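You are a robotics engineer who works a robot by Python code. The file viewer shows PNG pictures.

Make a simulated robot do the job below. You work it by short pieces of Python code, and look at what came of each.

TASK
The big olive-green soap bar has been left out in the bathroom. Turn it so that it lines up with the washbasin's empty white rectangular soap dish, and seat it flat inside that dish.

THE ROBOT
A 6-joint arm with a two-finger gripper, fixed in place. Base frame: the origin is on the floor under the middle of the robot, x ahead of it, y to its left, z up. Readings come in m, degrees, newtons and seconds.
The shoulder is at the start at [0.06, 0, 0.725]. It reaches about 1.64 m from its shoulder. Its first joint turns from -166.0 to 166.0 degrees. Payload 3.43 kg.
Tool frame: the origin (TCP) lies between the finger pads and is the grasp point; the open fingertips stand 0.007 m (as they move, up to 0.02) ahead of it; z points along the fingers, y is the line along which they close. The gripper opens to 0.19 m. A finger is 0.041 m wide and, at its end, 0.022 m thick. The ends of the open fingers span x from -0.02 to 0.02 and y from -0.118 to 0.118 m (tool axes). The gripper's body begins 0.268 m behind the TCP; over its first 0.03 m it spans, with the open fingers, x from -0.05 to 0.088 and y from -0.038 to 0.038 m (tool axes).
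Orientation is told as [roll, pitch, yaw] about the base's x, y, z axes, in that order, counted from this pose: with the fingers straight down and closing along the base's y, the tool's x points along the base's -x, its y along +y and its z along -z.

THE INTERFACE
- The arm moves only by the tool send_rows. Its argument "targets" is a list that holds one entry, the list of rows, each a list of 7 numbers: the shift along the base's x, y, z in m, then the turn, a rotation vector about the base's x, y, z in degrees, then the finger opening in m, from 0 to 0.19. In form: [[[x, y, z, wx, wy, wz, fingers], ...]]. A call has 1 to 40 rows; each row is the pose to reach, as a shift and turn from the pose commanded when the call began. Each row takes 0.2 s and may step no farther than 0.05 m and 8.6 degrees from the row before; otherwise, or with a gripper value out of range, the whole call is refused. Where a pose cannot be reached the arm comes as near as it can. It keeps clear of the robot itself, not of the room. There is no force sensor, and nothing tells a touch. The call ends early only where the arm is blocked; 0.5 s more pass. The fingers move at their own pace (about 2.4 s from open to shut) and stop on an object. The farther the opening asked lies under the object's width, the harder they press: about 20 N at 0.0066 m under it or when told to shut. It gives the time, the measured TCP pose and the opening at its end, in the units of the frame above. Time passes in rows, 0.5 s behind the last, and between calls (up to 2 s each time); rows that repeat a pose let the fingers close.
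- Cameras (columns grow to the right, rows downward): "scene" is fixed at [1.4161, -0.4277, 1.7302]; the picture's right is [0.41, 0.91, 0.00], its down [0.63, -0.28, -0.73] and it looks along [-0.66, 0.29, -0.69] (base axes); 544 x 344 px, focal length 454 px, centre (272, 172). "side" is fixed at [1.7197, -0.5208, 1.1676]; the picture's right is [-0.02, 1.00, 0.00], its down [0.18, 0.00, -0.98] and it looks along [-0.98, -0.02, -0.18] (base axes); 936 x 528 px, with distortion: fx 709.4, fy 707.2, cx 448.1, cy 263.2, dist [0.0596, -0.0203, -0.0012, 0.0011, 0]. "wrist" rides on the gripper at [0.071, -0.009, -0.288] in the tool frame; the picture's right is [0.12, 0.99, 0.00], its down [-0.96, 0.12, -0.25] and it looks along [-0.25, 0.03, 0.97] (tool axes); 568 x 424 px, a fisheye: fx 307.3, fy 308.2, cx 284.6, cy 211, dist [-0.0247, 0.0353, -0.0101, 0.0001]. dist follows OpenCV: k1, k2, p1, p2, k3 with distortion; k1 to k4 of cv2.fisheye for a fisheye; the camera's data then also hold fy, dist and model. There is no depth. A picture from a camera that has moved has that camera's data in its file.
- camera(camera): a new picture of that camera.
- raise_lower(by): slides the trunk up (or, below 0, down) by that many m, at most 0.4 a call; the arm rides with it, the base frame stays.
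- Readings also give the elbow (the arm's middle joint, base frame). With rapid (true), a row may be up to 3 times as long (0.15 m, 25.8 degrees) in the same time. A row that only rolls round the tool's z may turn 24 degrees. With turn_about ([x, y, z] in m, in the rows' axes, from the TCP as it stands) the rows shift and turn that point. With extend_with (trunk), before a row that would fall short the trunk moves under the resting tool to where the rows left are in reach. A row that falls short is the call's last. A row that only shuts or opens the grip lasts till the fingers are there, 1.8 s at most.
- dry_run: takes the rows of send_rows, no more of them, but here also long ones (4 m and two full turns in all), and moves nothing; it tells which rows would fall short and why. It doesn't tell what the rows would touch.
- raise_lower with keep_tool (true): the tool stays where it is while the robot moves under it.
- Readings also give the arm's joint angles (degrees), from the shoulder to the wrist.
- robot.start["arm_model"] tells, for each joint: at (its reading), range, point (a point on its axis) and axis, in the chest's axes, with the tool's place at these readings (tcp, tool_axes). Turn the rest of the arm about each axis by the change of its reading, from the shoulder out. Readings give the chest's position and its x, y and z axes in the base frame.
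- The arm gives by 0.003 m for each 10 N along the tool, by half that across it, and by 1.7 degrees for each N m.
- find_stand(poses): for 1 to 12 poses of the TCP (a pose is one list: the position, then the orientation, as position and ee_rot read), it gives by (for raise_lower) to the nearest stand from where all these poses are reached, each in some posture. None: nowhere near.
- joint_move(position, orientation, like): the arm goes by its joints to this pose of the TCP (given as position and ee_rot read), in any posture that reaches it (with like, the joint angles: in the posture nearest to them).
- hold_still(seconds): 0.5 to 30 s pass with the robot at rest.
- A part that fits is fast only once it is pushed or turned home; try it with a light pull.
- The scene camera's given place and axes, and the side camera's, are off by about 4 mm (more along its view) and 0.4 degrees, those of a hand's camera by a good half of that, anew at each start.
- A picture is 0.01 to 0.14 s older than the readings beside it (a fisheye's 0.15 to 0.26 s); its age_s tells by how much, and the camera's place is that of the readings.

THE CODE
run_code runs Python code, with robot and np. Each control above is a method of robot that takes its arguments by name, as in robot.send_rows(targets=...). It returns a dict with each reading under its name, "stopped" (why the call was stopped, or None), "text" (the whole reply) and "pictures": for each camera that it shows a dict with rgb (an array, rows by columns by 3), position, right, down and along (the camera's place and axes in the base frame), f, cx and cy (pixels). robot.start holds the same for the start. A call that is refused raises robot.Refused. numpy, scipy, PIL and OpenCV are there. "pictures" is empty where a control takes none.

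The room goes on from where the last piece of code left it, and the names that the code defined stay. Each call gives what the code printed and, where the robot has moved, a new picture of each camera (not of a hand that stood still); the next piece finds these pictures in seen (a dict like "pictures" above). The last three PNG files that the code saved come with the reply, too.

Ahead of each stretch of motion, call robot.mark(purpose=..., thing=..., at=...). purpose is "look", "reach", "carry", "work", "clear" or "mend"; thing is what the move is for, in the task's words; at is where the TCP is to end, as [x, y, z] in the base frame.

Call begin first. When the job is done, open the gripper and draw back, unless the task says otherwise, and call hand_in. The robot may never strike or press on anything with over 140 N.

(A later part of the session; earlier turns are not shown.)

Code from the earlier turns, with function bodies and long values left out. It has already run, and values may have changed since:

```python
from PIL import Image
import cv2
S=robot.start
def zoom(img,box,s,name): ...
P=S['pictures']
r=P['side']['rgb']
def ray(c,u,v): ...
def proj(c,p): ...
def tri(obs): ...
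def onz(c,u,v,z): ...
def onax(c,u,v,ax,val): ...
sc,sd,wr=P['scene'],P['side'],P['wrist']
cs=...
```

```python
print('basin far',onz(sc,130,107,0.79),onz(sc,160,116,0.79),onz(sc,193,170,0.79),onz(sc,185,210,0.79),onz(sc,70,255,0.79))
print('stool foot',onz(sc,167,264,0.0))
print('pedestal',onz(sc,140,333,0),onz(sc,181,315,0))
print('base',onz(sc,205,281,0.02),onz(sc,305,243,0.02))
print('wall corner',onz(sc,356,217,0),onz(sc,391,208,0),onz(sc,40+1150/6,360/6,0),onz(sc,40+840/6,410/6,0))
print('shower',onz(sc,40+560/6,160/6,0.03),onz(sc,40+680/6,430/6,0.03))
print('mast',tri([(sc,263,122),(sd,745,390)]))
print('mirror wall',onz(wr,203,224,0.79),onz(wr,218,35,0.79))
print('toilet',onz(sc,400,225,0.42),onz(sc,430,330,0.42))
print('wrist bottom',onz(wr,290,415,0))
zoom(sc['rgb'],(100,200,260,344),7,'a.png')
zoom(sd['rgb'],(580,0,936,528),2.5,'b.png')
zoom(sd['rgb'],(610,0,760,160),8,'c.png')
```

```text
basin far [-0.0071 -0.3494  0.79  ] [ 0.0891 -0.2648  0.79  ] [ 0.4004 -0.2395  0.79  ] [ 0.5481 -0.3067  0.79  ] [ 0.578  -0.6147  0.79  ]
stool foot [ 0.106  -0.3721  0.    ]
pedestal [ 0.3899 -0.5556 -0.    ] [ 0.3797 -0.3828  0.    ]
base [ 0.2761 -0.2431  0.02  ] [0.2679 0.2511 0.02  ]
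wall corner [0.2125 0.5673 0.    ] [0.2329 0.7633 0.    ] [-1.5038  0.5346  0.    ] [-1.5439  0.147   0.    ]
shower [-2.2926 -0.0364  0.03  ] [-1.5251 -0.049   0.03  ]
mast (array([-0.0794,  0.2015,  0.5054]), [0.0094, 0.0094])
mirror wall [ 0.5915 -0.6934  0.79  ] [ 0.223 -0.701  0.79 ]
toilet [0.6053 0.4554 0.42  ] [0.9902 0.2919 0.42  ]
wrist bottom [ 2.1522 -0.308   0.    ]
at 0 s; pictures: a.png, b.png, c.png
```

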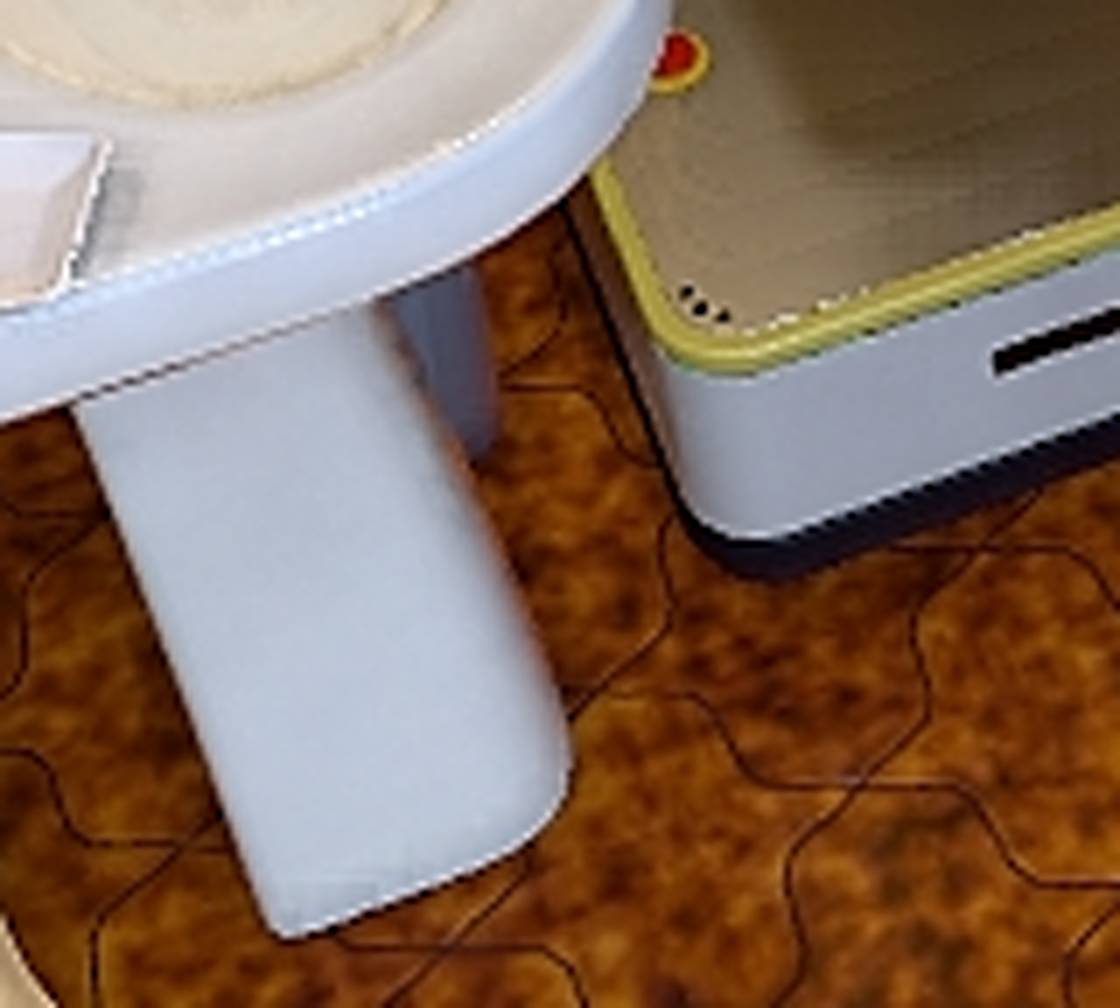

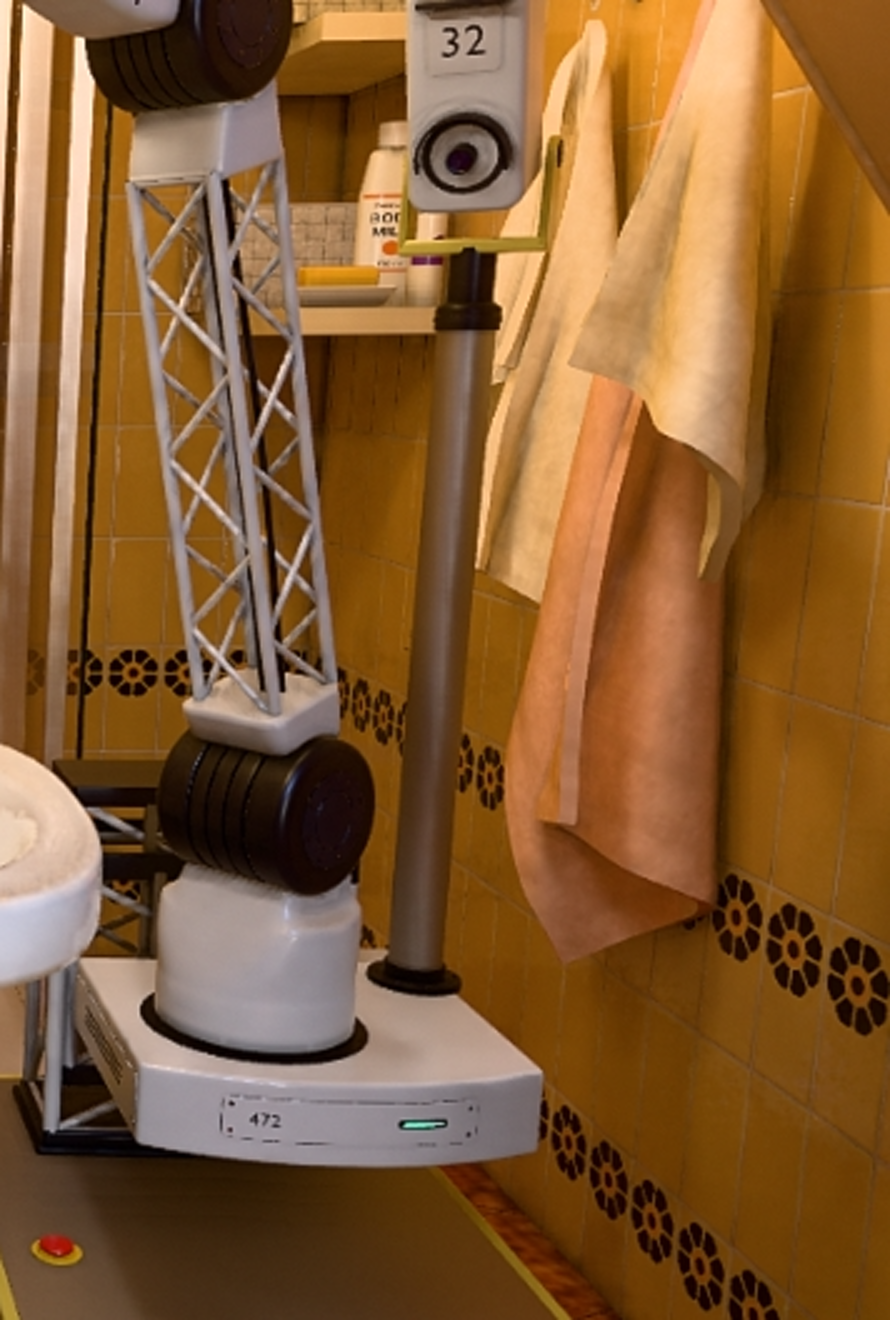

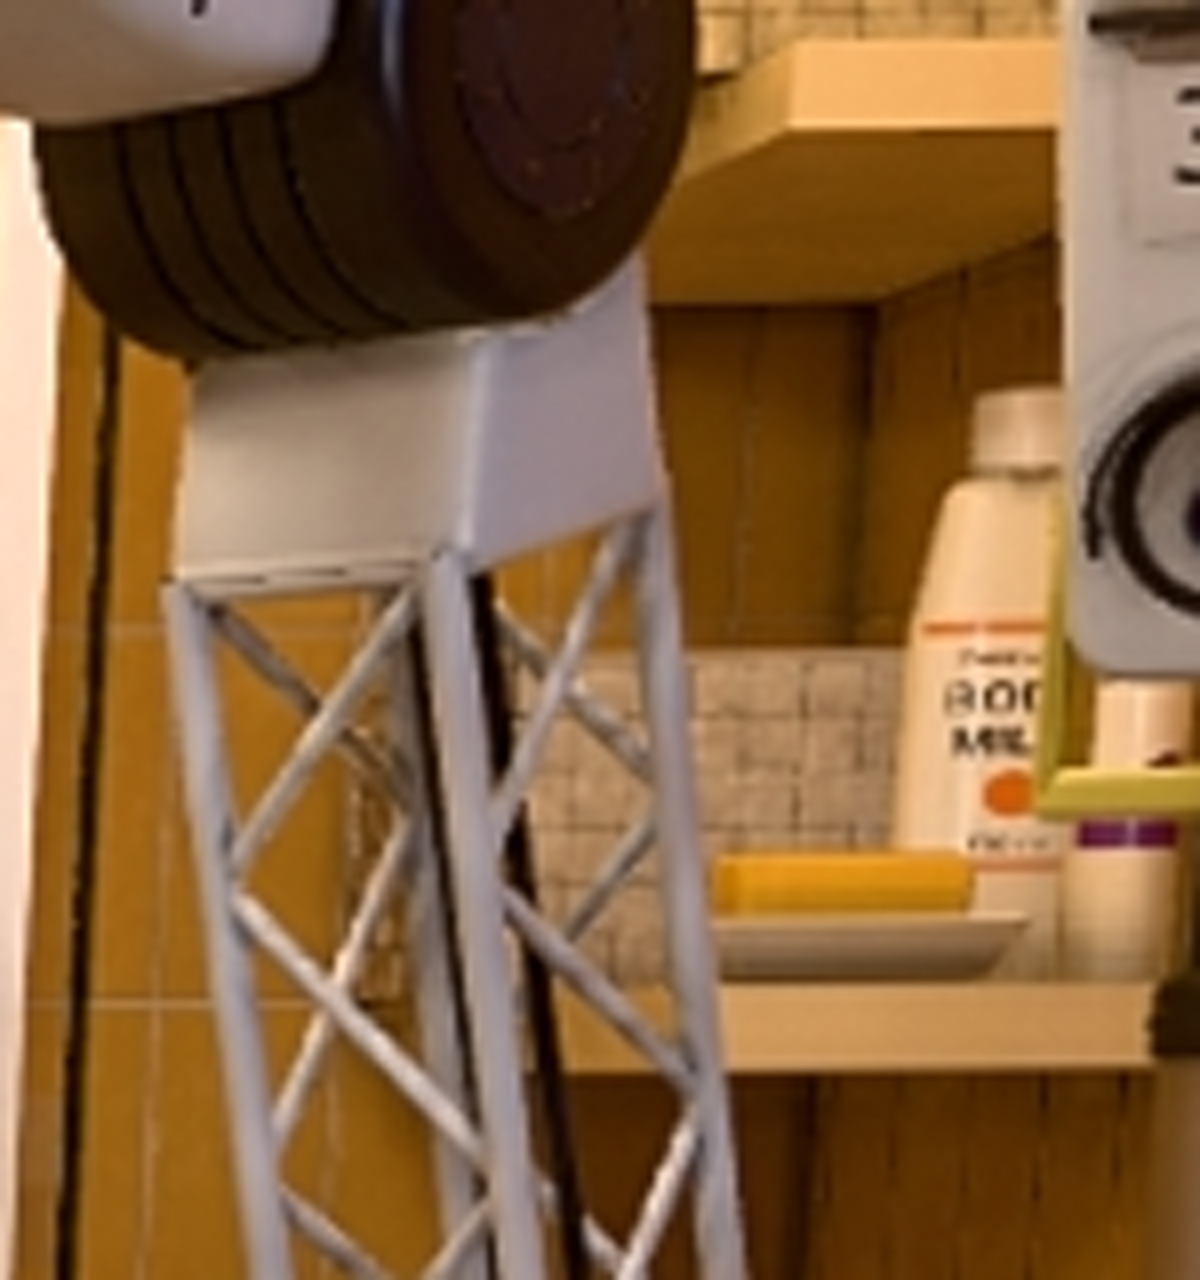

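```python
def avg(cam,n=6):
    L=[robot.camera(camera=cam)['pictures'][cam] for i in range(n)]
    c=dict(L[-1]);c['rgb']=np.mean([l['rgb'].astype(float) for l in L],0).round().astype(np.uint8);return c
sc=avg('scene');sd=avg('side');wr=avg('wrist')
def zz(img,box,s,g=1.0):
    x0,y0,x1,y1=box
    im=cv2.resize(img[y0:y1,x0:x1],None,fx=s,fy=s,interpolation=cv2.INTER_CUBIC)
    return (255*(im/255.)**g).astype(np.uint8)
Image.fromarray(np.hstack([zz(sc['rgb'],(0,55,65,145),10,0.7),zz(sd['rgb'],(395,165,460,255),10,0.7)])).save('a.png')
Image.fromarray(zz(wr['rgb'],(110,0,320,60),6,0.6)).save('b.png')
Image.fromarray(np.hstack([zz(sc['rgb'],(45,190,85,225),12),zz(sd['rgb'],(403,310,443,345),12),zz(wr['rgb'],(236,127,276,162),12)])).save('c.png')
print(sc['rgb'][208:212,68:72].mean((0,1)),sc['rgb'][201:204,57:62].mean((0,1)),sc['rgb'][205:210,82:88].mean((0,1)))
```

```text
[216.625 160.     27.875] [223.8    171.7333  54.    ] [207.9333 200.9    196.1667]
at 0 s; pictures: a.png, b.png, c.png
```

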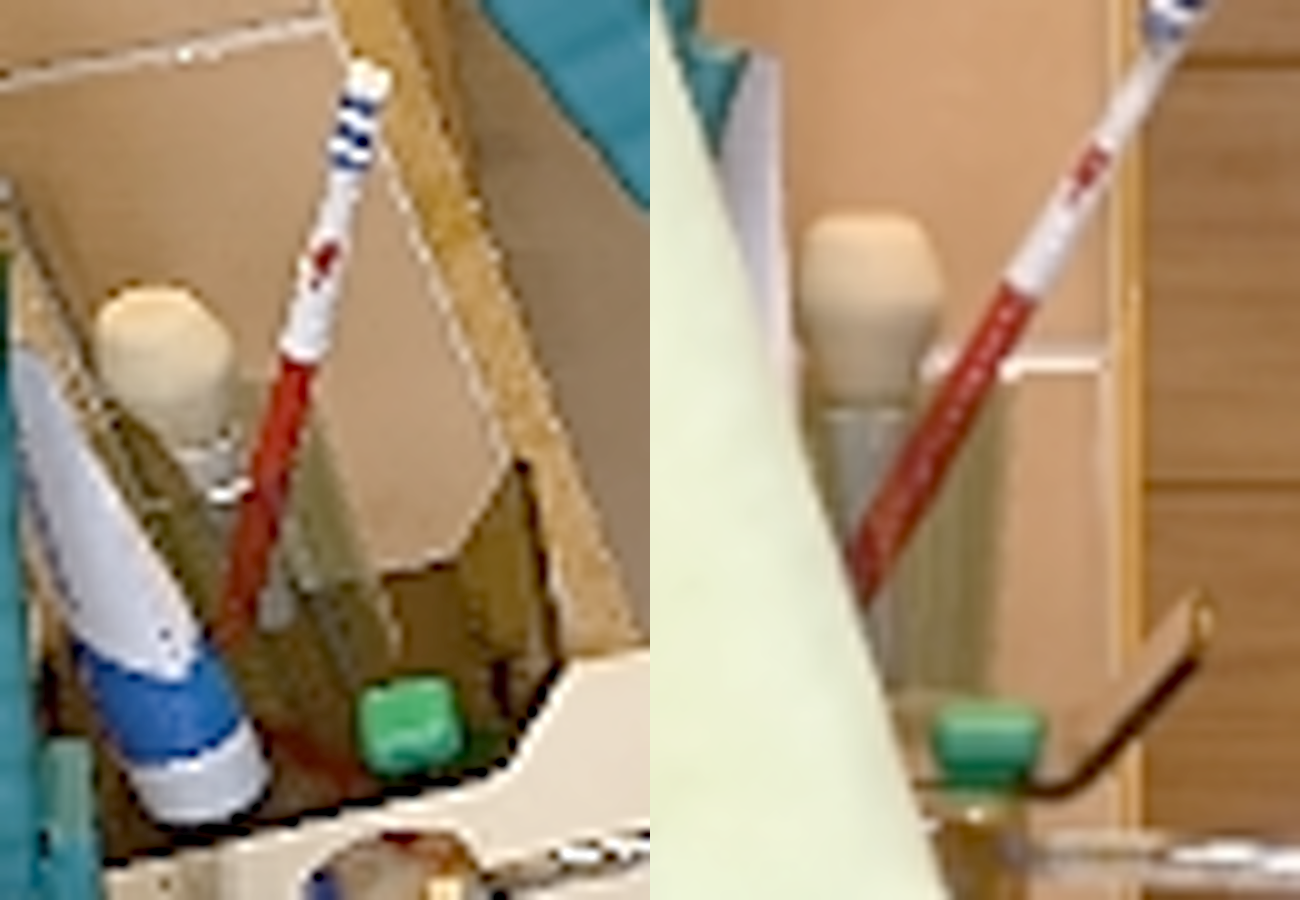

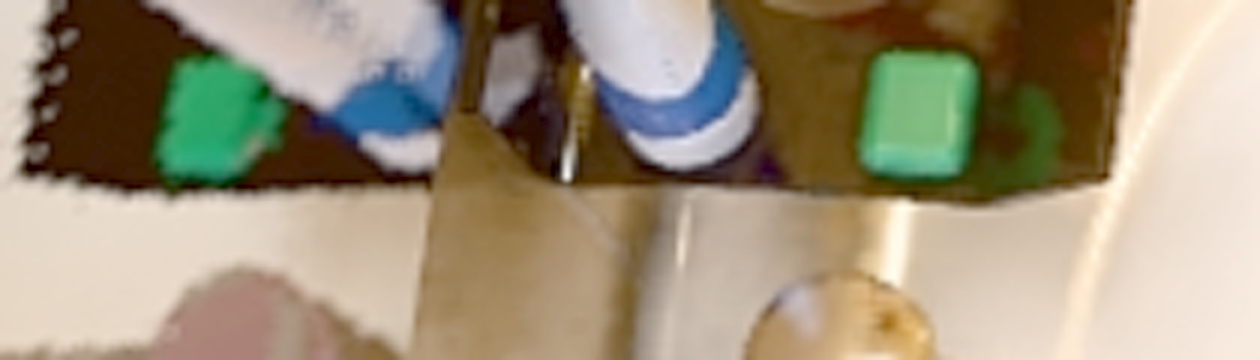

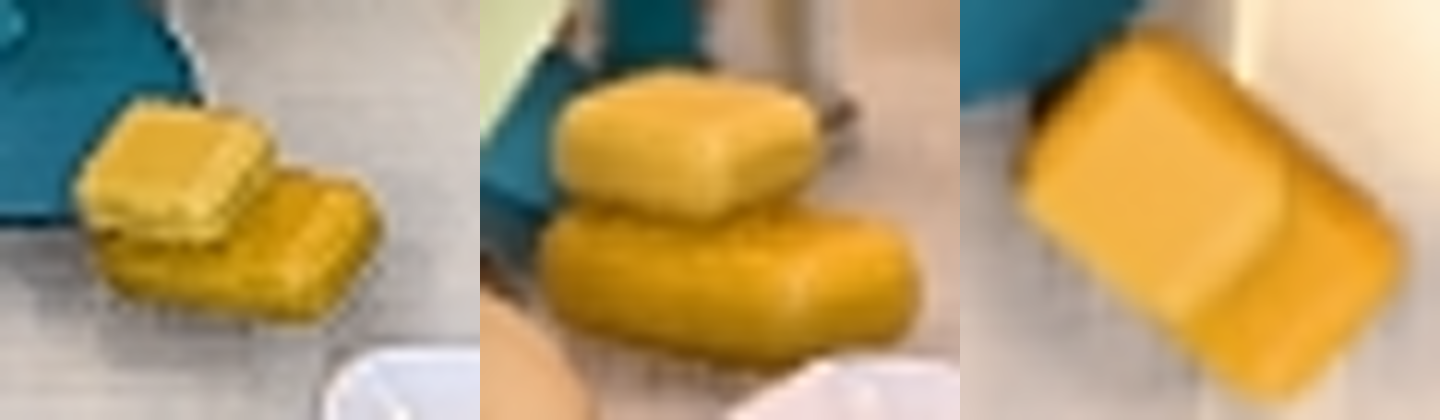

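```python
def vert(o1,o2):
    (a,d),(b,e)=ray(*o1),ray(*o2)
    t=np.linalg.solve(np.array([d[:2],-e[:2]]).T,(b-a)[:2]);return a+t[0]*d,b+t[1]*e
print(vert((sc,34.2,40),(sd,443.7,130)),vert((sc,64.2,119.2),(sd,443.7,250)))
print('stool leg',vert((sc,170,255),(sd,547,500)))
for u,v in[(560,445),(550,418),(535,413),(526,436)]:
    print([onax(sd,u,v,0,x) for x in (0.1,0,-0.1,-0.2)])
print('wall floor',onz(sd,446,446,0),onz(sd,549,509,0))
print('lift top',tri([(sc,40+790/6,505/6),(sd,580+55/2.5,762/2.5)]))
from scipy.spatial.transform import Rotation as Rot
from scipy.interpolate import CubicSpline
print(robot.find_stand(poses=[[-0.12,-0.45,1.07,0,0,0]])['text'])
print(robot.find_stand(poses=[[-0.12,-0.45,0.44,0,0,0]])['text'])
```

```text
(array([-0.078 , -0.5735,  1.0604]), array([-0.078 , -0.5735,  1.1764])) (array([-0.0495, -0.5729,  0.7748]), array([-0.0495, -0.5729,  0.8781]))
stool leg (array([ 0.5889, -0.3782,  0.673 ]), array([ 0.5889, -0.3782,  0.5489]))
[array([ 0.1   , -0.2883,  0.4248]), array([ 0.    , -0.2739,  0.379 ]), array([-0.1   , -0.2596,  0.3331]), array([-0.2   , -0.2452,  0.2872])]
[array([ 0.1   , -0.3138,  0.4934]), array([ 0.    , -0.301 ,  0.4518]), array([-0.1   , -0.2882,  0.4101]), array([-0.2   , -0.2754,  0.3685])]
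[array([ 0.1   , -0.3498,  0.5056]), array([ 0.    , -0.3393,  0.4647]), array([-0.1   , -0.3287,  0.4239]), array([-0.2   , -0.3182,  0.383 ])]
[array([ 0.1   , -0.3704,  0.4467]), array([ 0.    , -0.3611,  0.4022]), array([-0.1   , -0.3518,  0.3577]), array([-0.2   , -0.3425,  0.3132])]
wall floor [-0.805  -0.5875  0.    ] [-0.3589 -0.2518  0.    ]
lift top (array([-0.2495, -0.1402,  0.6904]), [0.009, 0.009])
by: None
by: 0.0
at 0 s; pictures: scene, wrist, side
```

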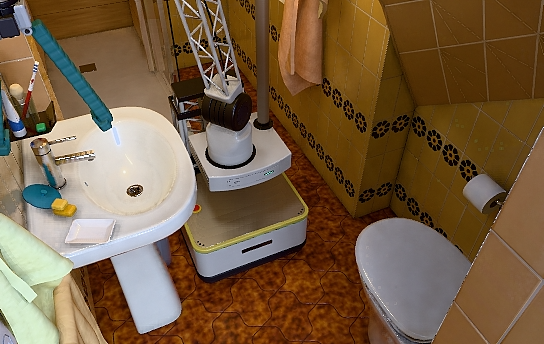

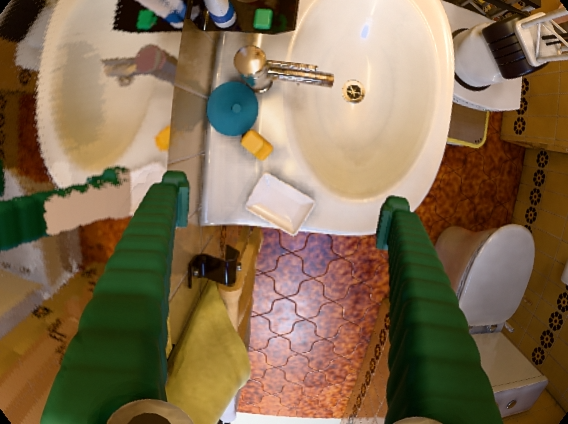

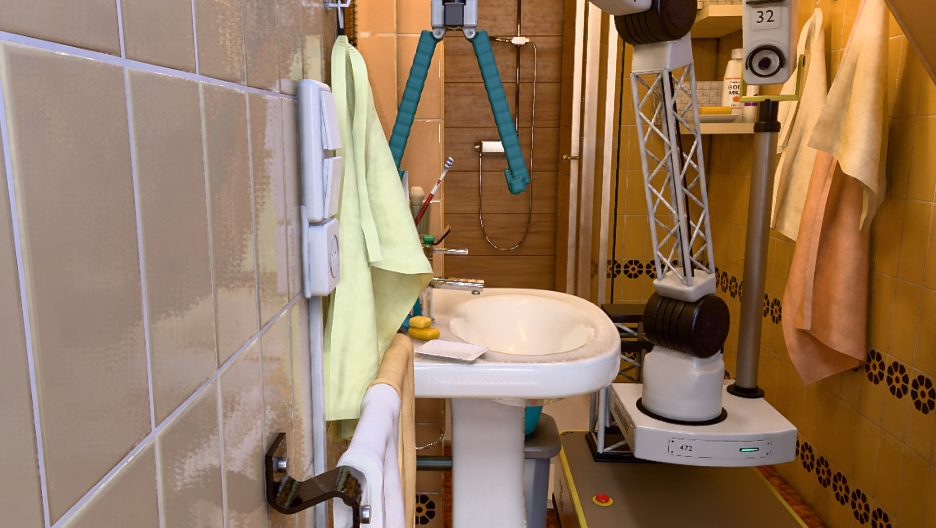

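```python
print(tri([(sc,32.3,56.3),(sd,441,200.5)]))
print([onax(sd,440,v,0,-0.07) for v in(35,119,201,423,494)])
print(onax(sd,424,510,0,-0.07),onax(sd,875,368,1,0.567))
p0=np.array(S['position'])
for tgt,rv in [([0.1,-0.42,1.07],[0,0,0]),([0.0,-0.42,1.07],[0,0,0]),([-0.12,-0.45,1.07],[0,0,0]),([-0.12,-0.45,1.0],[0,0,0]),([0.0,-0.42,1.1],[0,35,0]),([-0.25,-0.42,1.07],[0,0,0])]:
    r=robot.dry_run(targets=[[list(np.array(tgt)-p0)+rv+[0.1]]]);print(tgt,rv,r['text'])
```

```text
(array([-0.0912, -0.5894,  1.0014]), [0.0086, 0.0086])
[array([-0.07  , -0.582 ,  1.4004]), array([-0.07  , -0.5824,  1.203 ]), array([-0.07  , -0.5828,  1.0004]), array([-0.07  , -0.584 ,  0.4051]), array([-0.07  , -0.5845,  0.2013])]
[-0.07   -0.6282  0.154 ] [-0.1424  0.567   0.5478]
[0.1, -0.42, 1.07] [0, 0, 0] would fall short: row 1 (row 1: the arm would meet the robot's body; short by 0.119 m and 0.0 degrees; no clear posture reaches the last pose from here; it does with the tool turned by [11.0, 11.0, 0.0] degrees about the base axes; with extend_with the robot looks for a place from which the rows are in reach)
[0.0, -0.42, 1.07] [0, 0, 0] would fall short: row 1 (row 1: the arm would meet the robot's body; short by 0.189 m and 0.0 degrees; no clear posture reaches the last pose from here; it does with the tool turned by [11.0, 11.0, 0.0] degrees about the base axes; with extend_with the robot looks for a place from which the rows are in reach)
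[-0.12, -0.45, 1.07] [0, 0, 0] would fall short: row 1 (row 1: the arm would meet the robot's body; short by 0.221 m and 0.0 degrees; no clear posture reaches the last pose from here; it does with the tool turned by [11.0, 11.0, 0.0] degrees about the base axes; with extend_with the robot looks for a place from which the rows are in reach)
[-0.12, -0.45, 1.0] [0, 0, 0] would fall short: row 1 (row 1: the arm would meet the robot's body; short by 0.235 m and 0.0 degrees; no clear posture reaches the last pose from here; it does with the tool turned by [11.0, 11.0, 0.0] degrees about the base axes; with extend_with the robot looks for a place from which the rows are in reach)
[0.0, -0.42, 1.1] [0, 35, 0] would fall short: row 1 (row 1: the arm would meet the robot's body; short by 0.075 m and 6.0 degrees; no clear posture reaches the last pose from here; it does with the tool turned by [0.0, 15.0, 0.0] degrees about the base axes; with extend_with the robot looks for a place from which the rows are in reach)
[-0.25, -0.42, 1.07] [0, 0, 0] would fall short: row 1 (row 1: the arm would meet the robot's body; short by 0.37 m and 0.0 degrees; another posture of the arm reaches the last pose; with extend_with the robot looks for a place from which the rows are in reach)
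at 0 s; pictures: scene, wrist, side
```

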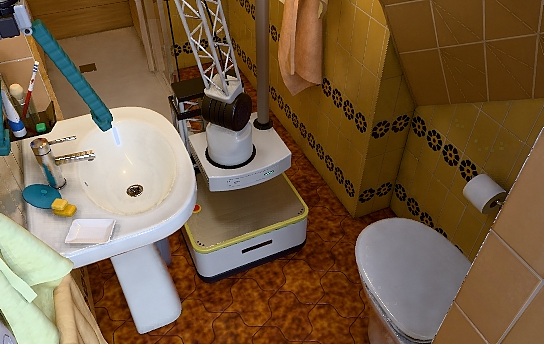

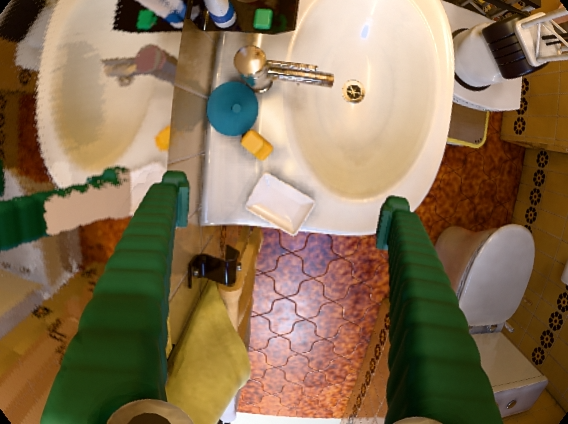

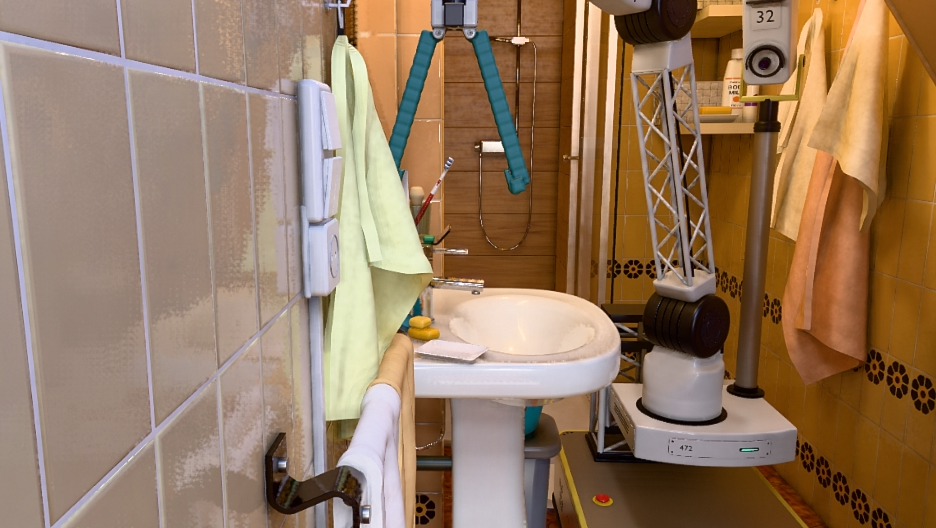

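```python
print('slope low',onax(sc,415,105,1,0.763),onax(sc,544,98,1,0.763))
print('slope edge',onax(sc,380,0,0,0.22),onax(sc,400,60,0,0.22),onax(sd,886,0,0,0.22),onax(sd,935,78,0,0.22))
print('near wall corner',vert((sc,544,128),(wr,345,420)),vert((sc,433,343),(wr,385,300)))
print('lid front',tri([(sc,383,218),(wr,515,225)]))
for z in(0.72,0.78,0.85):print('cistern',onz(wr,512,405,z),onz(wr,547,378,z))
print('hinge',onz(wr,490,328,0.42))
print('near wall floor',onz(wr,343,420,0),onz(wr,380,305,0))
print('towel tip',tri([(sc,73,264),(sd,432,273),(wr,250,372)]))
zoom(wr['rgb'],(320,250,568,424),5,'a.png')
```

```text
slope low [0.2136 0.763  0.6245] [0.7128 0.763  0.9685]
slope edge [0.22   0.4884 1.1206] [0.22   0.6252 0.8705] [0.22   0.2927 1.4164] [0.22   0.4032 1.2687]
near wall corner (array([ 1.3066, -0.2305,  1.5905]), array([ 1.3066, -0.2305,  0.6734])) (array([1.1469, 0.0583, 0.8223]), array([1.1469, 0.0583, 0.036 ]))
lid front (array([0.5803, 0.3826, 0.4509]), [0.0128, 0.0128])
cistern [1.2947 0.5292 0.72  ] [1.1669 0.6784 0.72  ]
cistern [1.2106 0.4271 0.78  ] [1.0949 0.5623 0.78  ]
cistern [1.1125 0.3081 0.85  ] [1.0108 0.4268 0.85  ]
hinge [1.0736 0.4672 0.42  ]
near wall floor [2.1975 0.0733 0.    ] [1.1996 0.0544 0.    ]
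towel tip (array([ 0.7752, -0.5682,  0.9821]), [0.0052, 0.0037, 0.0015])
at 0 s; pictures: a.png
```

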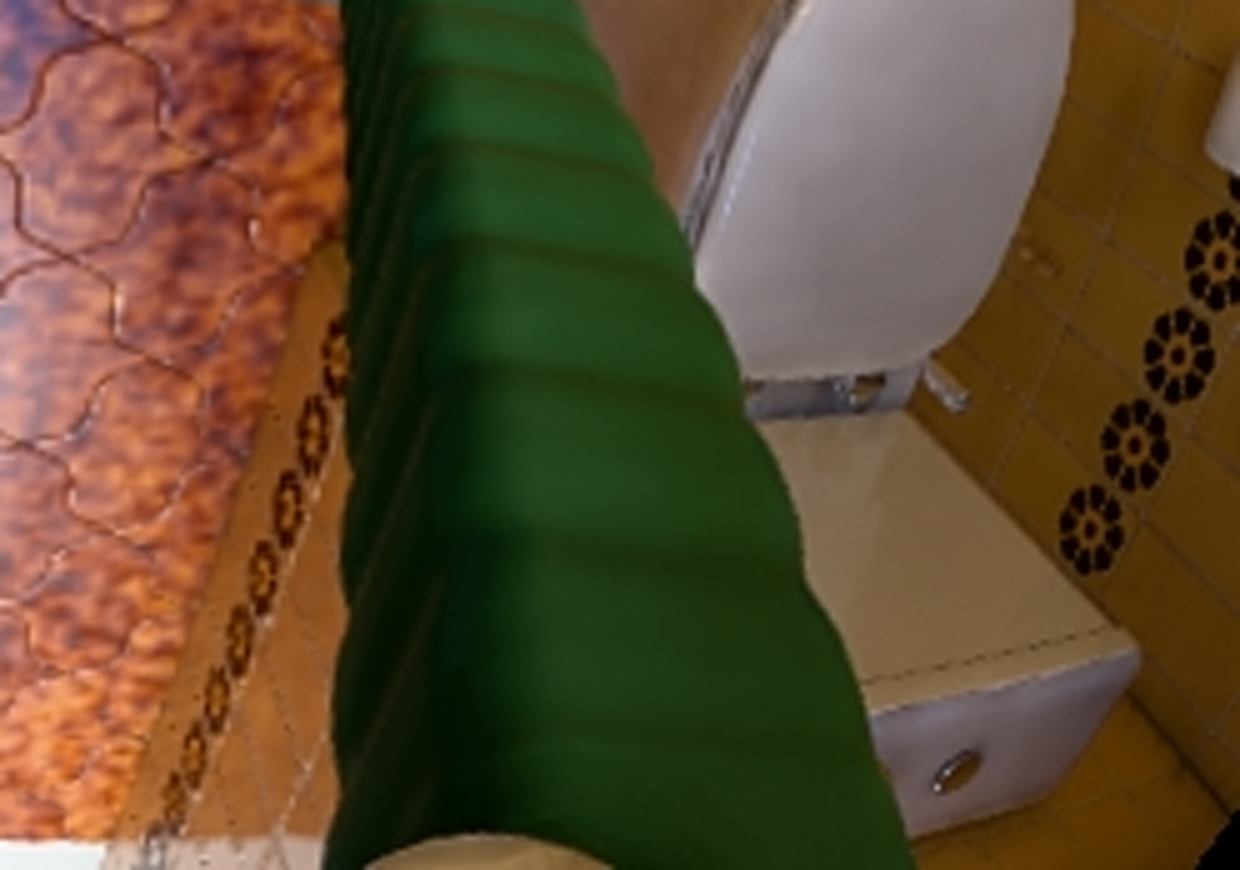

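```python
from scipy.spatial.transform import Slerp
D0=np.diag([-1.,1,-1])
def RR(e):return Rot.from_euler('xyz',e,degrees=True)
Rt0=RR(S['ee_rot']).as_matrix()@D0
camT={k:Rt0.T@np.array(wr[k]) for k in('right','down','along')}
camT['pos']=Rt0.T@(np.array(wr['position'])-p0)
print(camT)
def camat(p,e):
    M=RR(e).as_matrix()@D0;c={k:v for k,v in wr.items() if k!='rgb'}
    for k in('right','down','along'):c[k]=M@camT[k]
    c['position']=np.array(p)+M@camT['pos'];return c
cmd={'p':p0.copy(),'R':RR([0,0,0]),'g':0.19}
def plan(wps,vmax=0.042,wmax=7.0,nmin=3,hold=0):
    """wps: list of (pos, euler, opening); smooth path from the commanded pose"""
    Ps=np.array([cmd['p']]+[w[0] for w in wps],float)
    Rv=np.array([[0,0,0]]+[(RR(w[1])*cmd['R'].inv()).as_rotvec(degrees=True) for w in wps])
    G=np.array([cmd['g']]+[w[2] for w in wps])
    seg=np.maximum(np.maximum(np.linalg.norm(np.diff(Ps,axis=0),axis=1)/vmax,np.linalg.norm(np.diff(Rv,axis=0),axis=1)/wmax),1e-3)
    s=np.r_[0,np.cumsum(seg)]
    from scipy.interpolate import PchipInterpolator as PI
    f=PI(s,np.c_[Ps-Ps[0],Rv,G]) if len(s)>2 else (lambda t:np.array([np.interp(t,s,c) for c in np.c_[Ps-Ps[0],Rv,G].T]).T)
    n=max(nmin,int(np.ceil(s[-1]))+2)
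    while True:
        k=np.arange(n)+.5;v=np.minimum(1,np.minimum(k,n-k)/2.5);t=np.cumsum(v)/v.sum()*s[-1]
        rows=np.array(f(t));a=np.vstack([np.zeros(7),rows])
        dp=np.linalg.norm(np.diff(a[:,:3],axis=0),axis=1).max()
        rr=Rot.from_rotvec(a[:,3:6],degrees=True);dr=np.degrees((rr[1:]*rr[:-1].inv()).magnitude()).max()
        if dp<=min(0.049,vmax*1.15) and dr<=min(8.4,wmax*1.15):break
        n+=1
    rows[:,6]=np.clip(rows[:,6],0,0.19)
    return rows.tolist()+[rows[-1].tolist()]*hold
def dry(rows):print(len(rows),robot.dry_run(targets=[rows])['text'])
def go(rows):
    r=robot.send_rows(targets=[rows]);l=rows[-1]
    cmd['p']=cmd['p']+np.array(l[:3]);cmd['R']=Rot.from_rotvec(l[3:6],degrees=True)*cmd['R'];cmd['g']=l[6]
    print(r['text']);return r
pL=[0.68,-0.24,1.10];eL=[0,-18,42]
c=camat(pL,eL);print(c['position'])
for q in([1.12,0.2,0.78],[1.3,0.2,0.78],[1.3,0.58,0.78],[1.12,0.58,0.78],[0.6,0.38,0.45],[0.8,0,0],[0.3,0.3,0]):print(q,proj(c,q))
rows=plan([(pL,eL,0.19)]);dry(rows)
```

```text
{'right': array([ 0.1183,  0.993 , -0.0004]), 'down': array([-0.9619,  0.1145, -0.2481]), 'along': array([-0.2463,  0.0297,  0.9687]), 'pos': array([ 0.0694, -0.0096, -0.2883])}
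[ 0.5712 -0.3509  1.3527]
[1.12, 0.2, 0.78] [276.5237 325.0844]
[1.3, 0.2, 0.78] [237.6834 343.3083]
[1.3, 0.58, 0.78] [307.2535 381.9441]
[1.12, 0.58, 0.78] [344.3055 368.2055]
[0.6, 0.38, 0.45] [419.4778 212.7806]
[0.8, 0, 0] [308.7888 129.662 ]
[0.3, 0.3, 0] [429.1558 115.7104]
11 every row is in reach
at 0 s; pictures: scene, wrist, side
```

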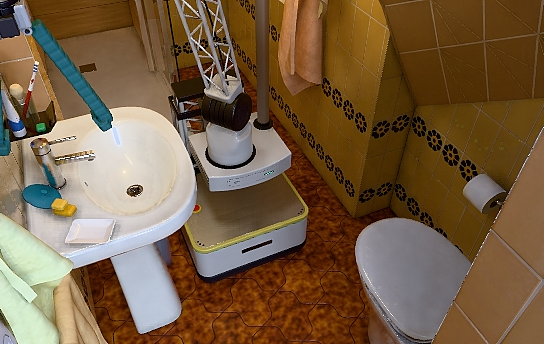

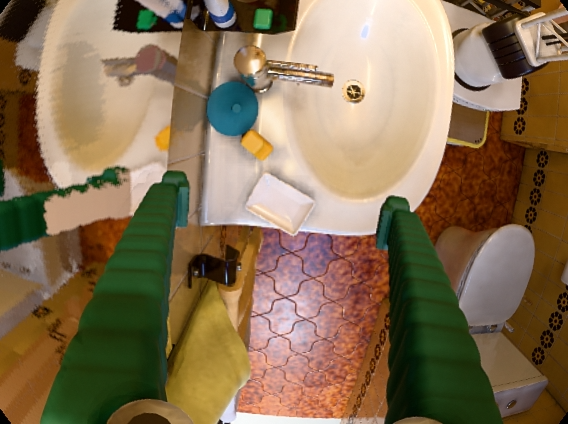

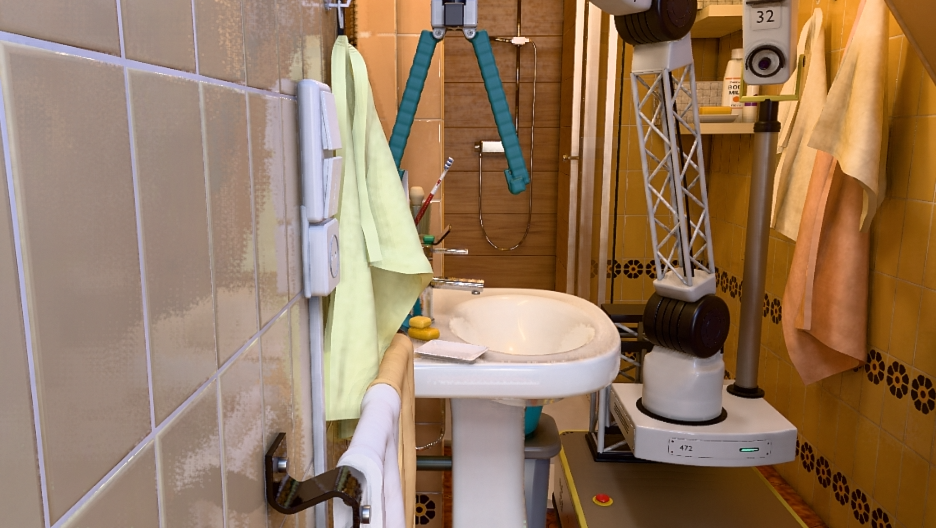

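```python
robot.mark(purpose="look",thing="big olive-green soap bar",at=pL)
r=go(rows)
w1=avg('wrist',3)
zoom(w1['rgb'],(0,0,568,424),2.5,'a.png')
```

```text
time_s: 2.6
position: [0.6782, -0.2381, 1.0998]
ee_rot: [-0.2, -17.8, 42.0]
opening: 0.1901
joint angles: [31.6, 4.6, 0.0, 82.9, 17.0, 87.2, -73.6]
elbow: [0.1493, -0.0536, 1.4273]
joints allow a turn about the tool's z of: [240.0, -90.0]
trunk travel left (down, up): [-0.1, 0.14]
chest position: [-0.0004, 0.0005, 0.726]
chest axes: [[1.0, -0.0001, 0.0], [0.0001, 1.0, 0.0], [0.0, 0.0, 1.0]]
at 3 s; pictures: scene, wrist, side, a.png
```

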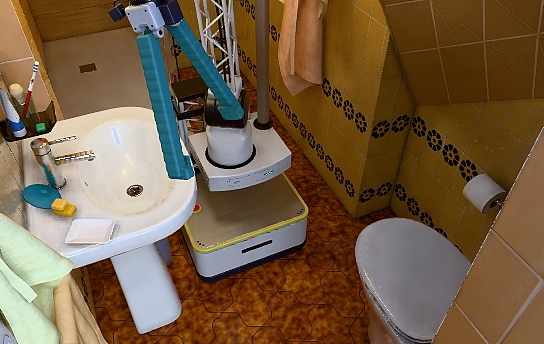

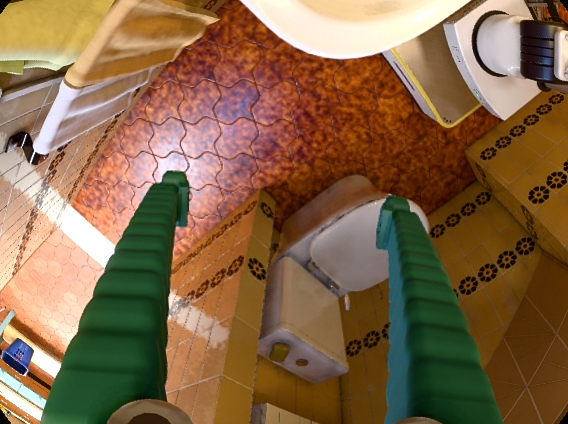

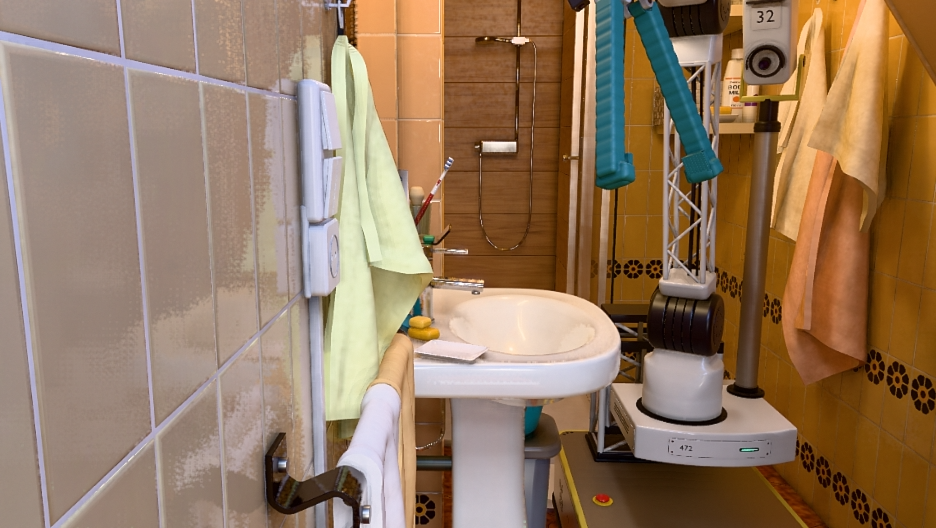

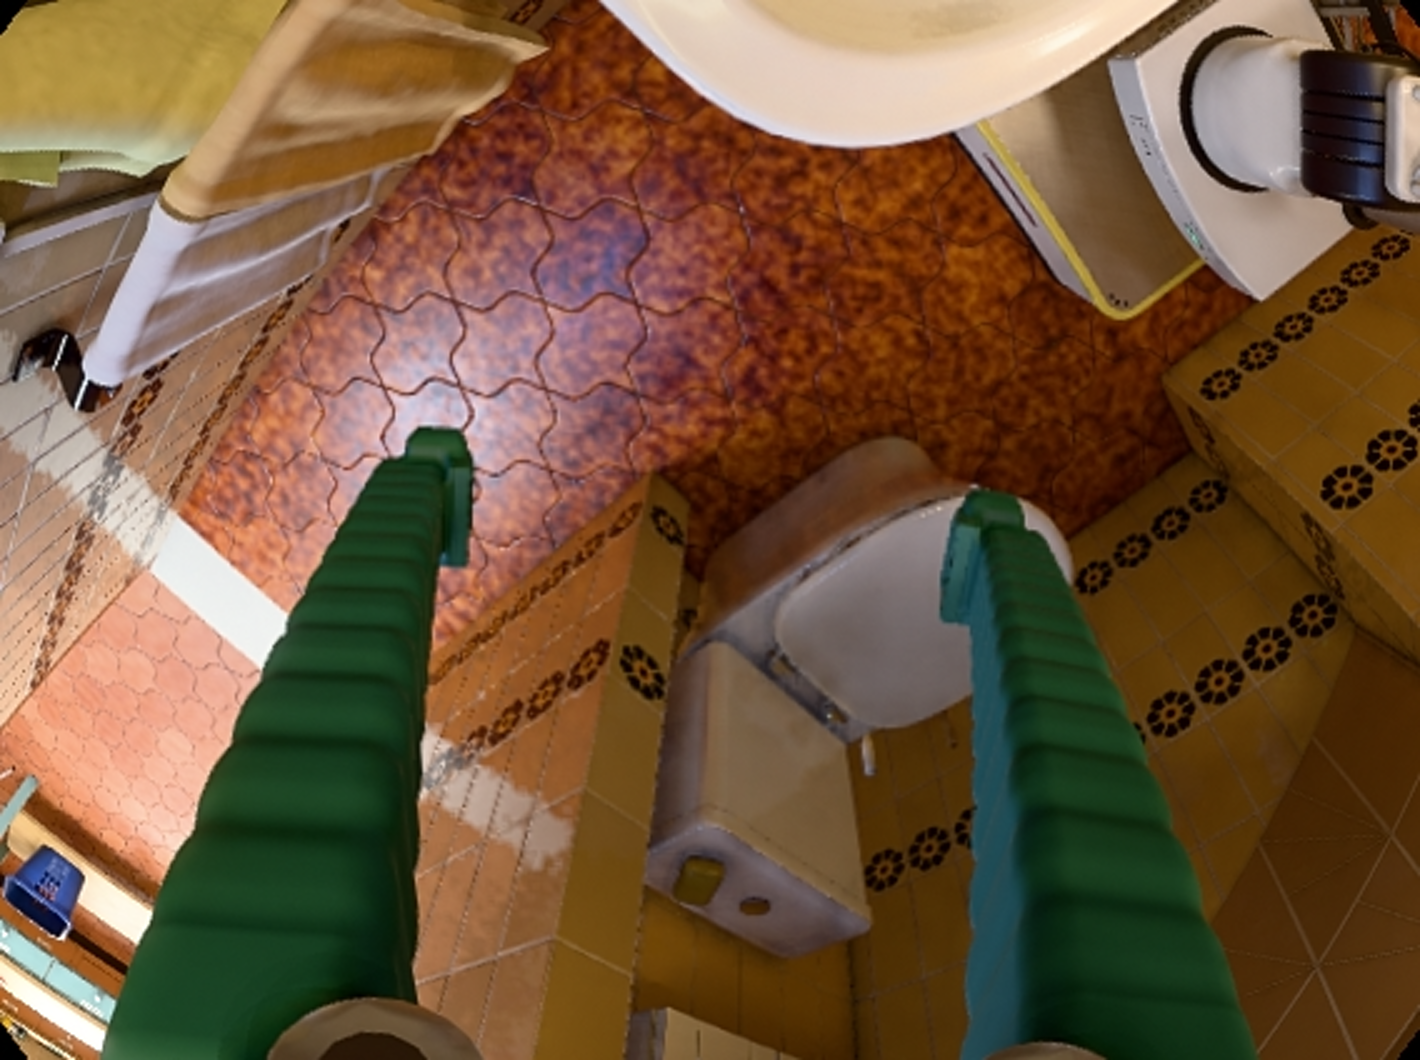

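```python
w1=avg('wrist',6)
Image.fromarray(zz(w1['rgb'],(230,290,370,424),9,0.7)).save('a.png')
Image.fromarray(zz(wr['rgb'],(470,310,568,424),9,0.7)).save('b.png')
```

```text
at 3 s; pictures: a.png, b.png
```

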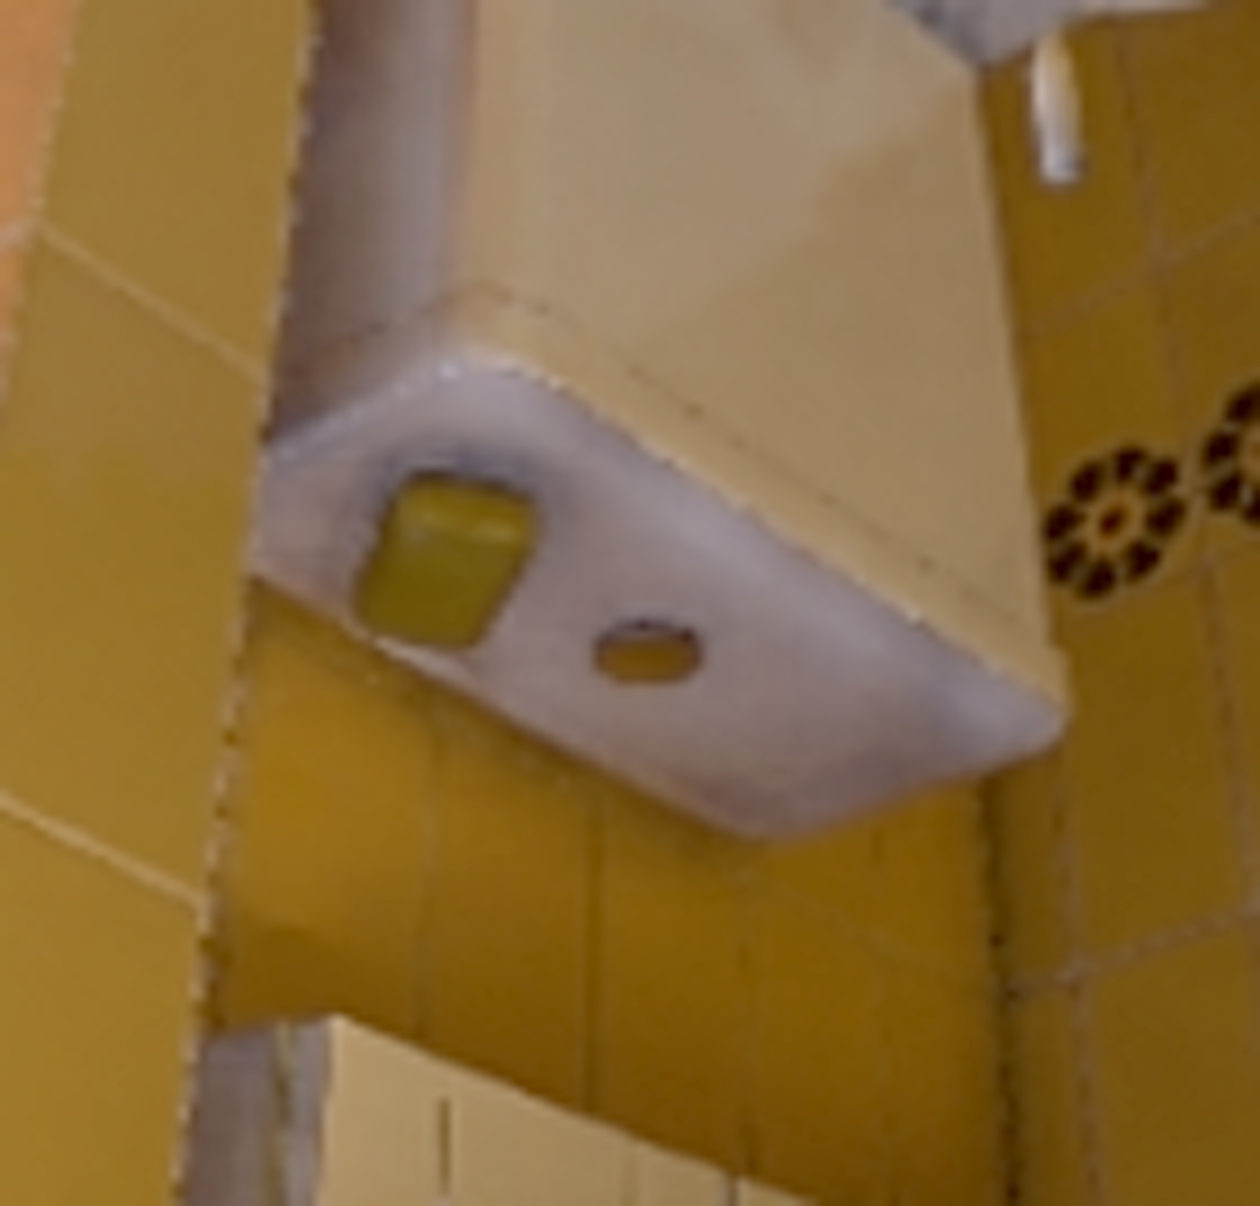

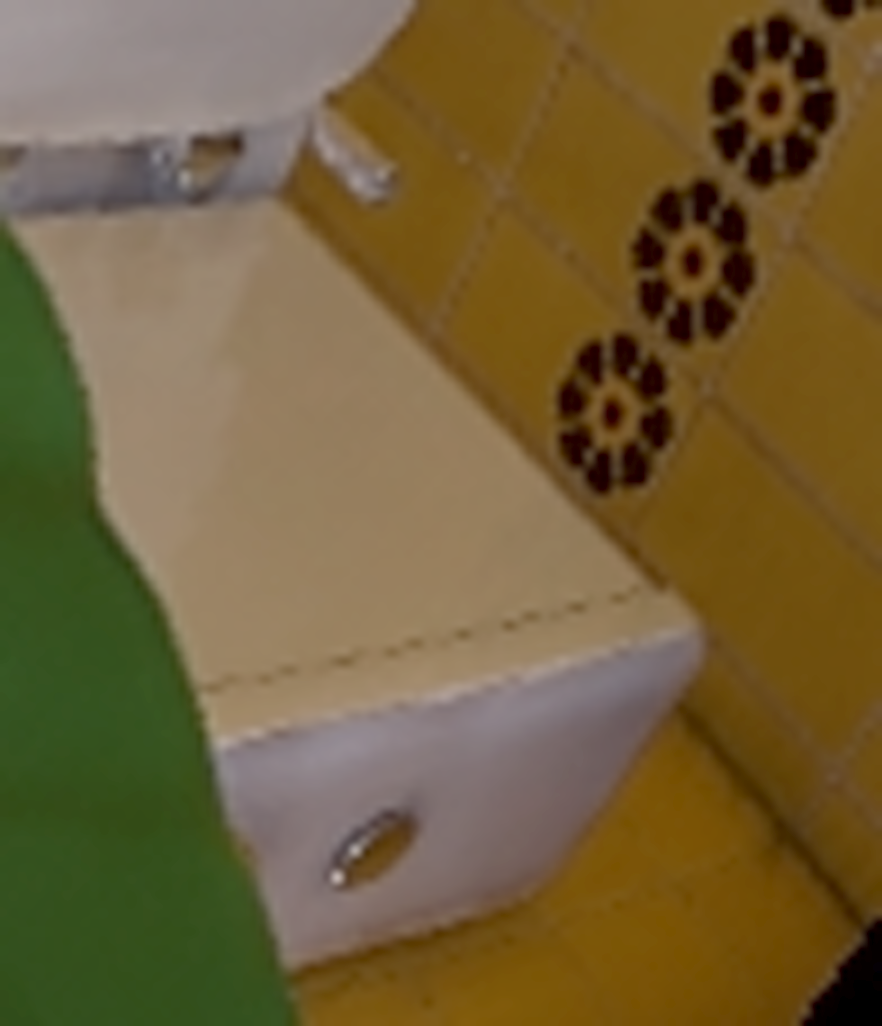

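```python
A=lambda x,y:(w1,230+x/9-.5,290+y/9-.5)
B=lambda x,y:(wr,470+x/9-.5,310+y/9-.5)
print('button',tri([A(648,652),B(372,850)]))
print('front far',tri([A(1066,715),B(704,635)]))
print('back far',tri([A(775,838),B(530,895)]))
print('flower',tri([A(1113,522),B(612,412)]))
print('corner base',onz(w1,652/2.5,474/2.5,0),onz(w1,686/2.5,498/2.5,0))
for z in(0.78,0.82):
  print(z,'cistern',[onz(*A(*q),z) for q in[(480,355),(1066,715),(775,838),(255,575),(265,460)]])
  print(' bar top',[onz(*A(*q),z+0.028) for q in[(400,510),(538,520),(472,652),(350,622)]])
print('wall back',onax(*A(990,900),1,0.763))
print('box corner',[onax(*A(333,1015),0,x) for x in(1.1,1.15,1.2,1.25,1.3)])
print('box edge',[onax(*A(820,1203),0,x) for x in(1.1,1.15,1.2,1.25,1.3)])
print('box side',[onax(*A(205,1035),0,x) for x in(1.2,1.25,1.3,1.35)])
print('stub edge',[onax(*A(*q),0,1.17) for q in[(320,0),(255,575),(185,1200)]])
```

```text
button (array([1.2069, 0.4259, 0.7742]), [0.0034, 0.0034])
front far (array([1.093 , 0.5589, 0.7925]), [0.0033, 0.0033])
back far (array([1.2603, 0.5729, 0.7877]), [0.0087, 0.0087])
flower (array([1.2082, 0.8332, 0.515 ]), [0.0038, 0.0038])
corner base [1.1746 0.0766 0.    ] [1.1598 0.1616 0.    ]
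0.78 cistern [array([1.1106, 0.2215, 0.78  ]), array([1.1034, 0.5832, 0.78  ]), array([1.266 , 0.5947, 0.78  ]), array([1.2804, 0.2806, 0.78  ]), array([1.218 , 0.2239, 0.78  ])]
 bar top [array([1.1706, 0.248 , 0.808 ]), array([1.1364, 0.2831, 0.808 ]), array([1.2198, 0.341 , 0.808 ]), array([1.2412, 0.296 , 0.808 ])]
0.82 cistern [array([1.0728, 0.1817, 0.82  ]), array([1.0661, 0.518 , 0.82  ]), array([1.2173, 0.5288, 0.82  ]), array([1.2307, 0.2366, 0.82  ]), array([1.1726, 0.1838, 0.82  ])]
 bar top [array([1.1264, 0.2041, 0.848 ]), array([1.0947, 0.2366, 0.848 ]), array([1.172 , 0.2903, 0.848 ]), array([1.1918, 0.2486, 0.848 ])]
wall back [1.2596 0.763  0.7583]
box corner [array([1.1   , 0.1668, 1.0516]), array([1.15  , 0.2153, 1.0232]), array([1.2   , 0.2639, 0.9949]), array([1.25  , 0.3125, 0.9666]), array([1.3   , 0.361 , 0.9382])]
box edge [array([1.1   , 0.3905, 1.0495]), array([1.15  , 0.4601, 1.021 ]), array([1.2   , 0.5297, 0.9925]), array([1.25  , 0.5994, 0.964 ]), array([1.3   , 0.669 , 0.9355])]
box side [array([1.2   , 0.21  , 1.0214]), array([1.25  , 0.2543, 0.9952]), array([1.3   , 0.2985, 0.9689]), array([1.35  , 0.3428, 0.9427])]
stub edge [array([1.17  , 0.182 , 0.6018]), array([1.17  , 0.1829, 0.8688]), array([1.17  , 0.1826, 1.0918])]
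at 3 s; pictures: none, as the robot has not moved
```

```python
pA=[0.97,0.21,0.96];eA=[0,-38,24]
c=camat(pA,eA);print(c['position'])
for q in([1.185,0.285,0.81],[1.17,0.24,1.0],[1.16,0.17,0.9],[1.17,0.24,1.2]):print(q,proj(c,q))
rows=plan([(pA,eA,0.12)]);dry(rows)
robot.mark(purpose="reach",thing="big olive-green soap bar",at=[1.185,0.285,0.805])
r=go(rows)
w2=avg('wrist',6)
Image.fromarray(zz(w2['rgb'],(0,0,568,424),2.5,0.75)).save('a.png')
```

```text
[0.7618 0.1068 1.1445]
[1.185, 0.285, 0.81] [269.4877 218.2425]
[1.17, 0.24, 1.0] [233.8241 307.7753]
[1.16, 0.17, 0.9] [204.1255 231.6382]
[1.17, 0.24, 1.2] [215.2818 445.8272]
16 every row is in reach
time_s: 6.8
position: [0.9704, 0.2103, 0.9605]
ee_rot: [0.0, -37.8, 23.9]
opening: 0.1203
joint angles: [-9.0, 11.3, 0.0, 97.7, 15.9, 35.2, -25.0]
elbow: [0.2424, 0.031, 1.4113]
joints allow a turn about the tool's z of: [190.0, -140.0]
trunk travel left (down, up): [-0.1, 0.14]
chest position: [-0.0003, 0.0005, 0.726]
chest axes: [[1.0, 0.0, -0.0001], [0.0, 1.0, -0.0001], [0.0001, 0.0001, 1.0]]
at 7 s; pictures: scene, wrist, side, a.png
```

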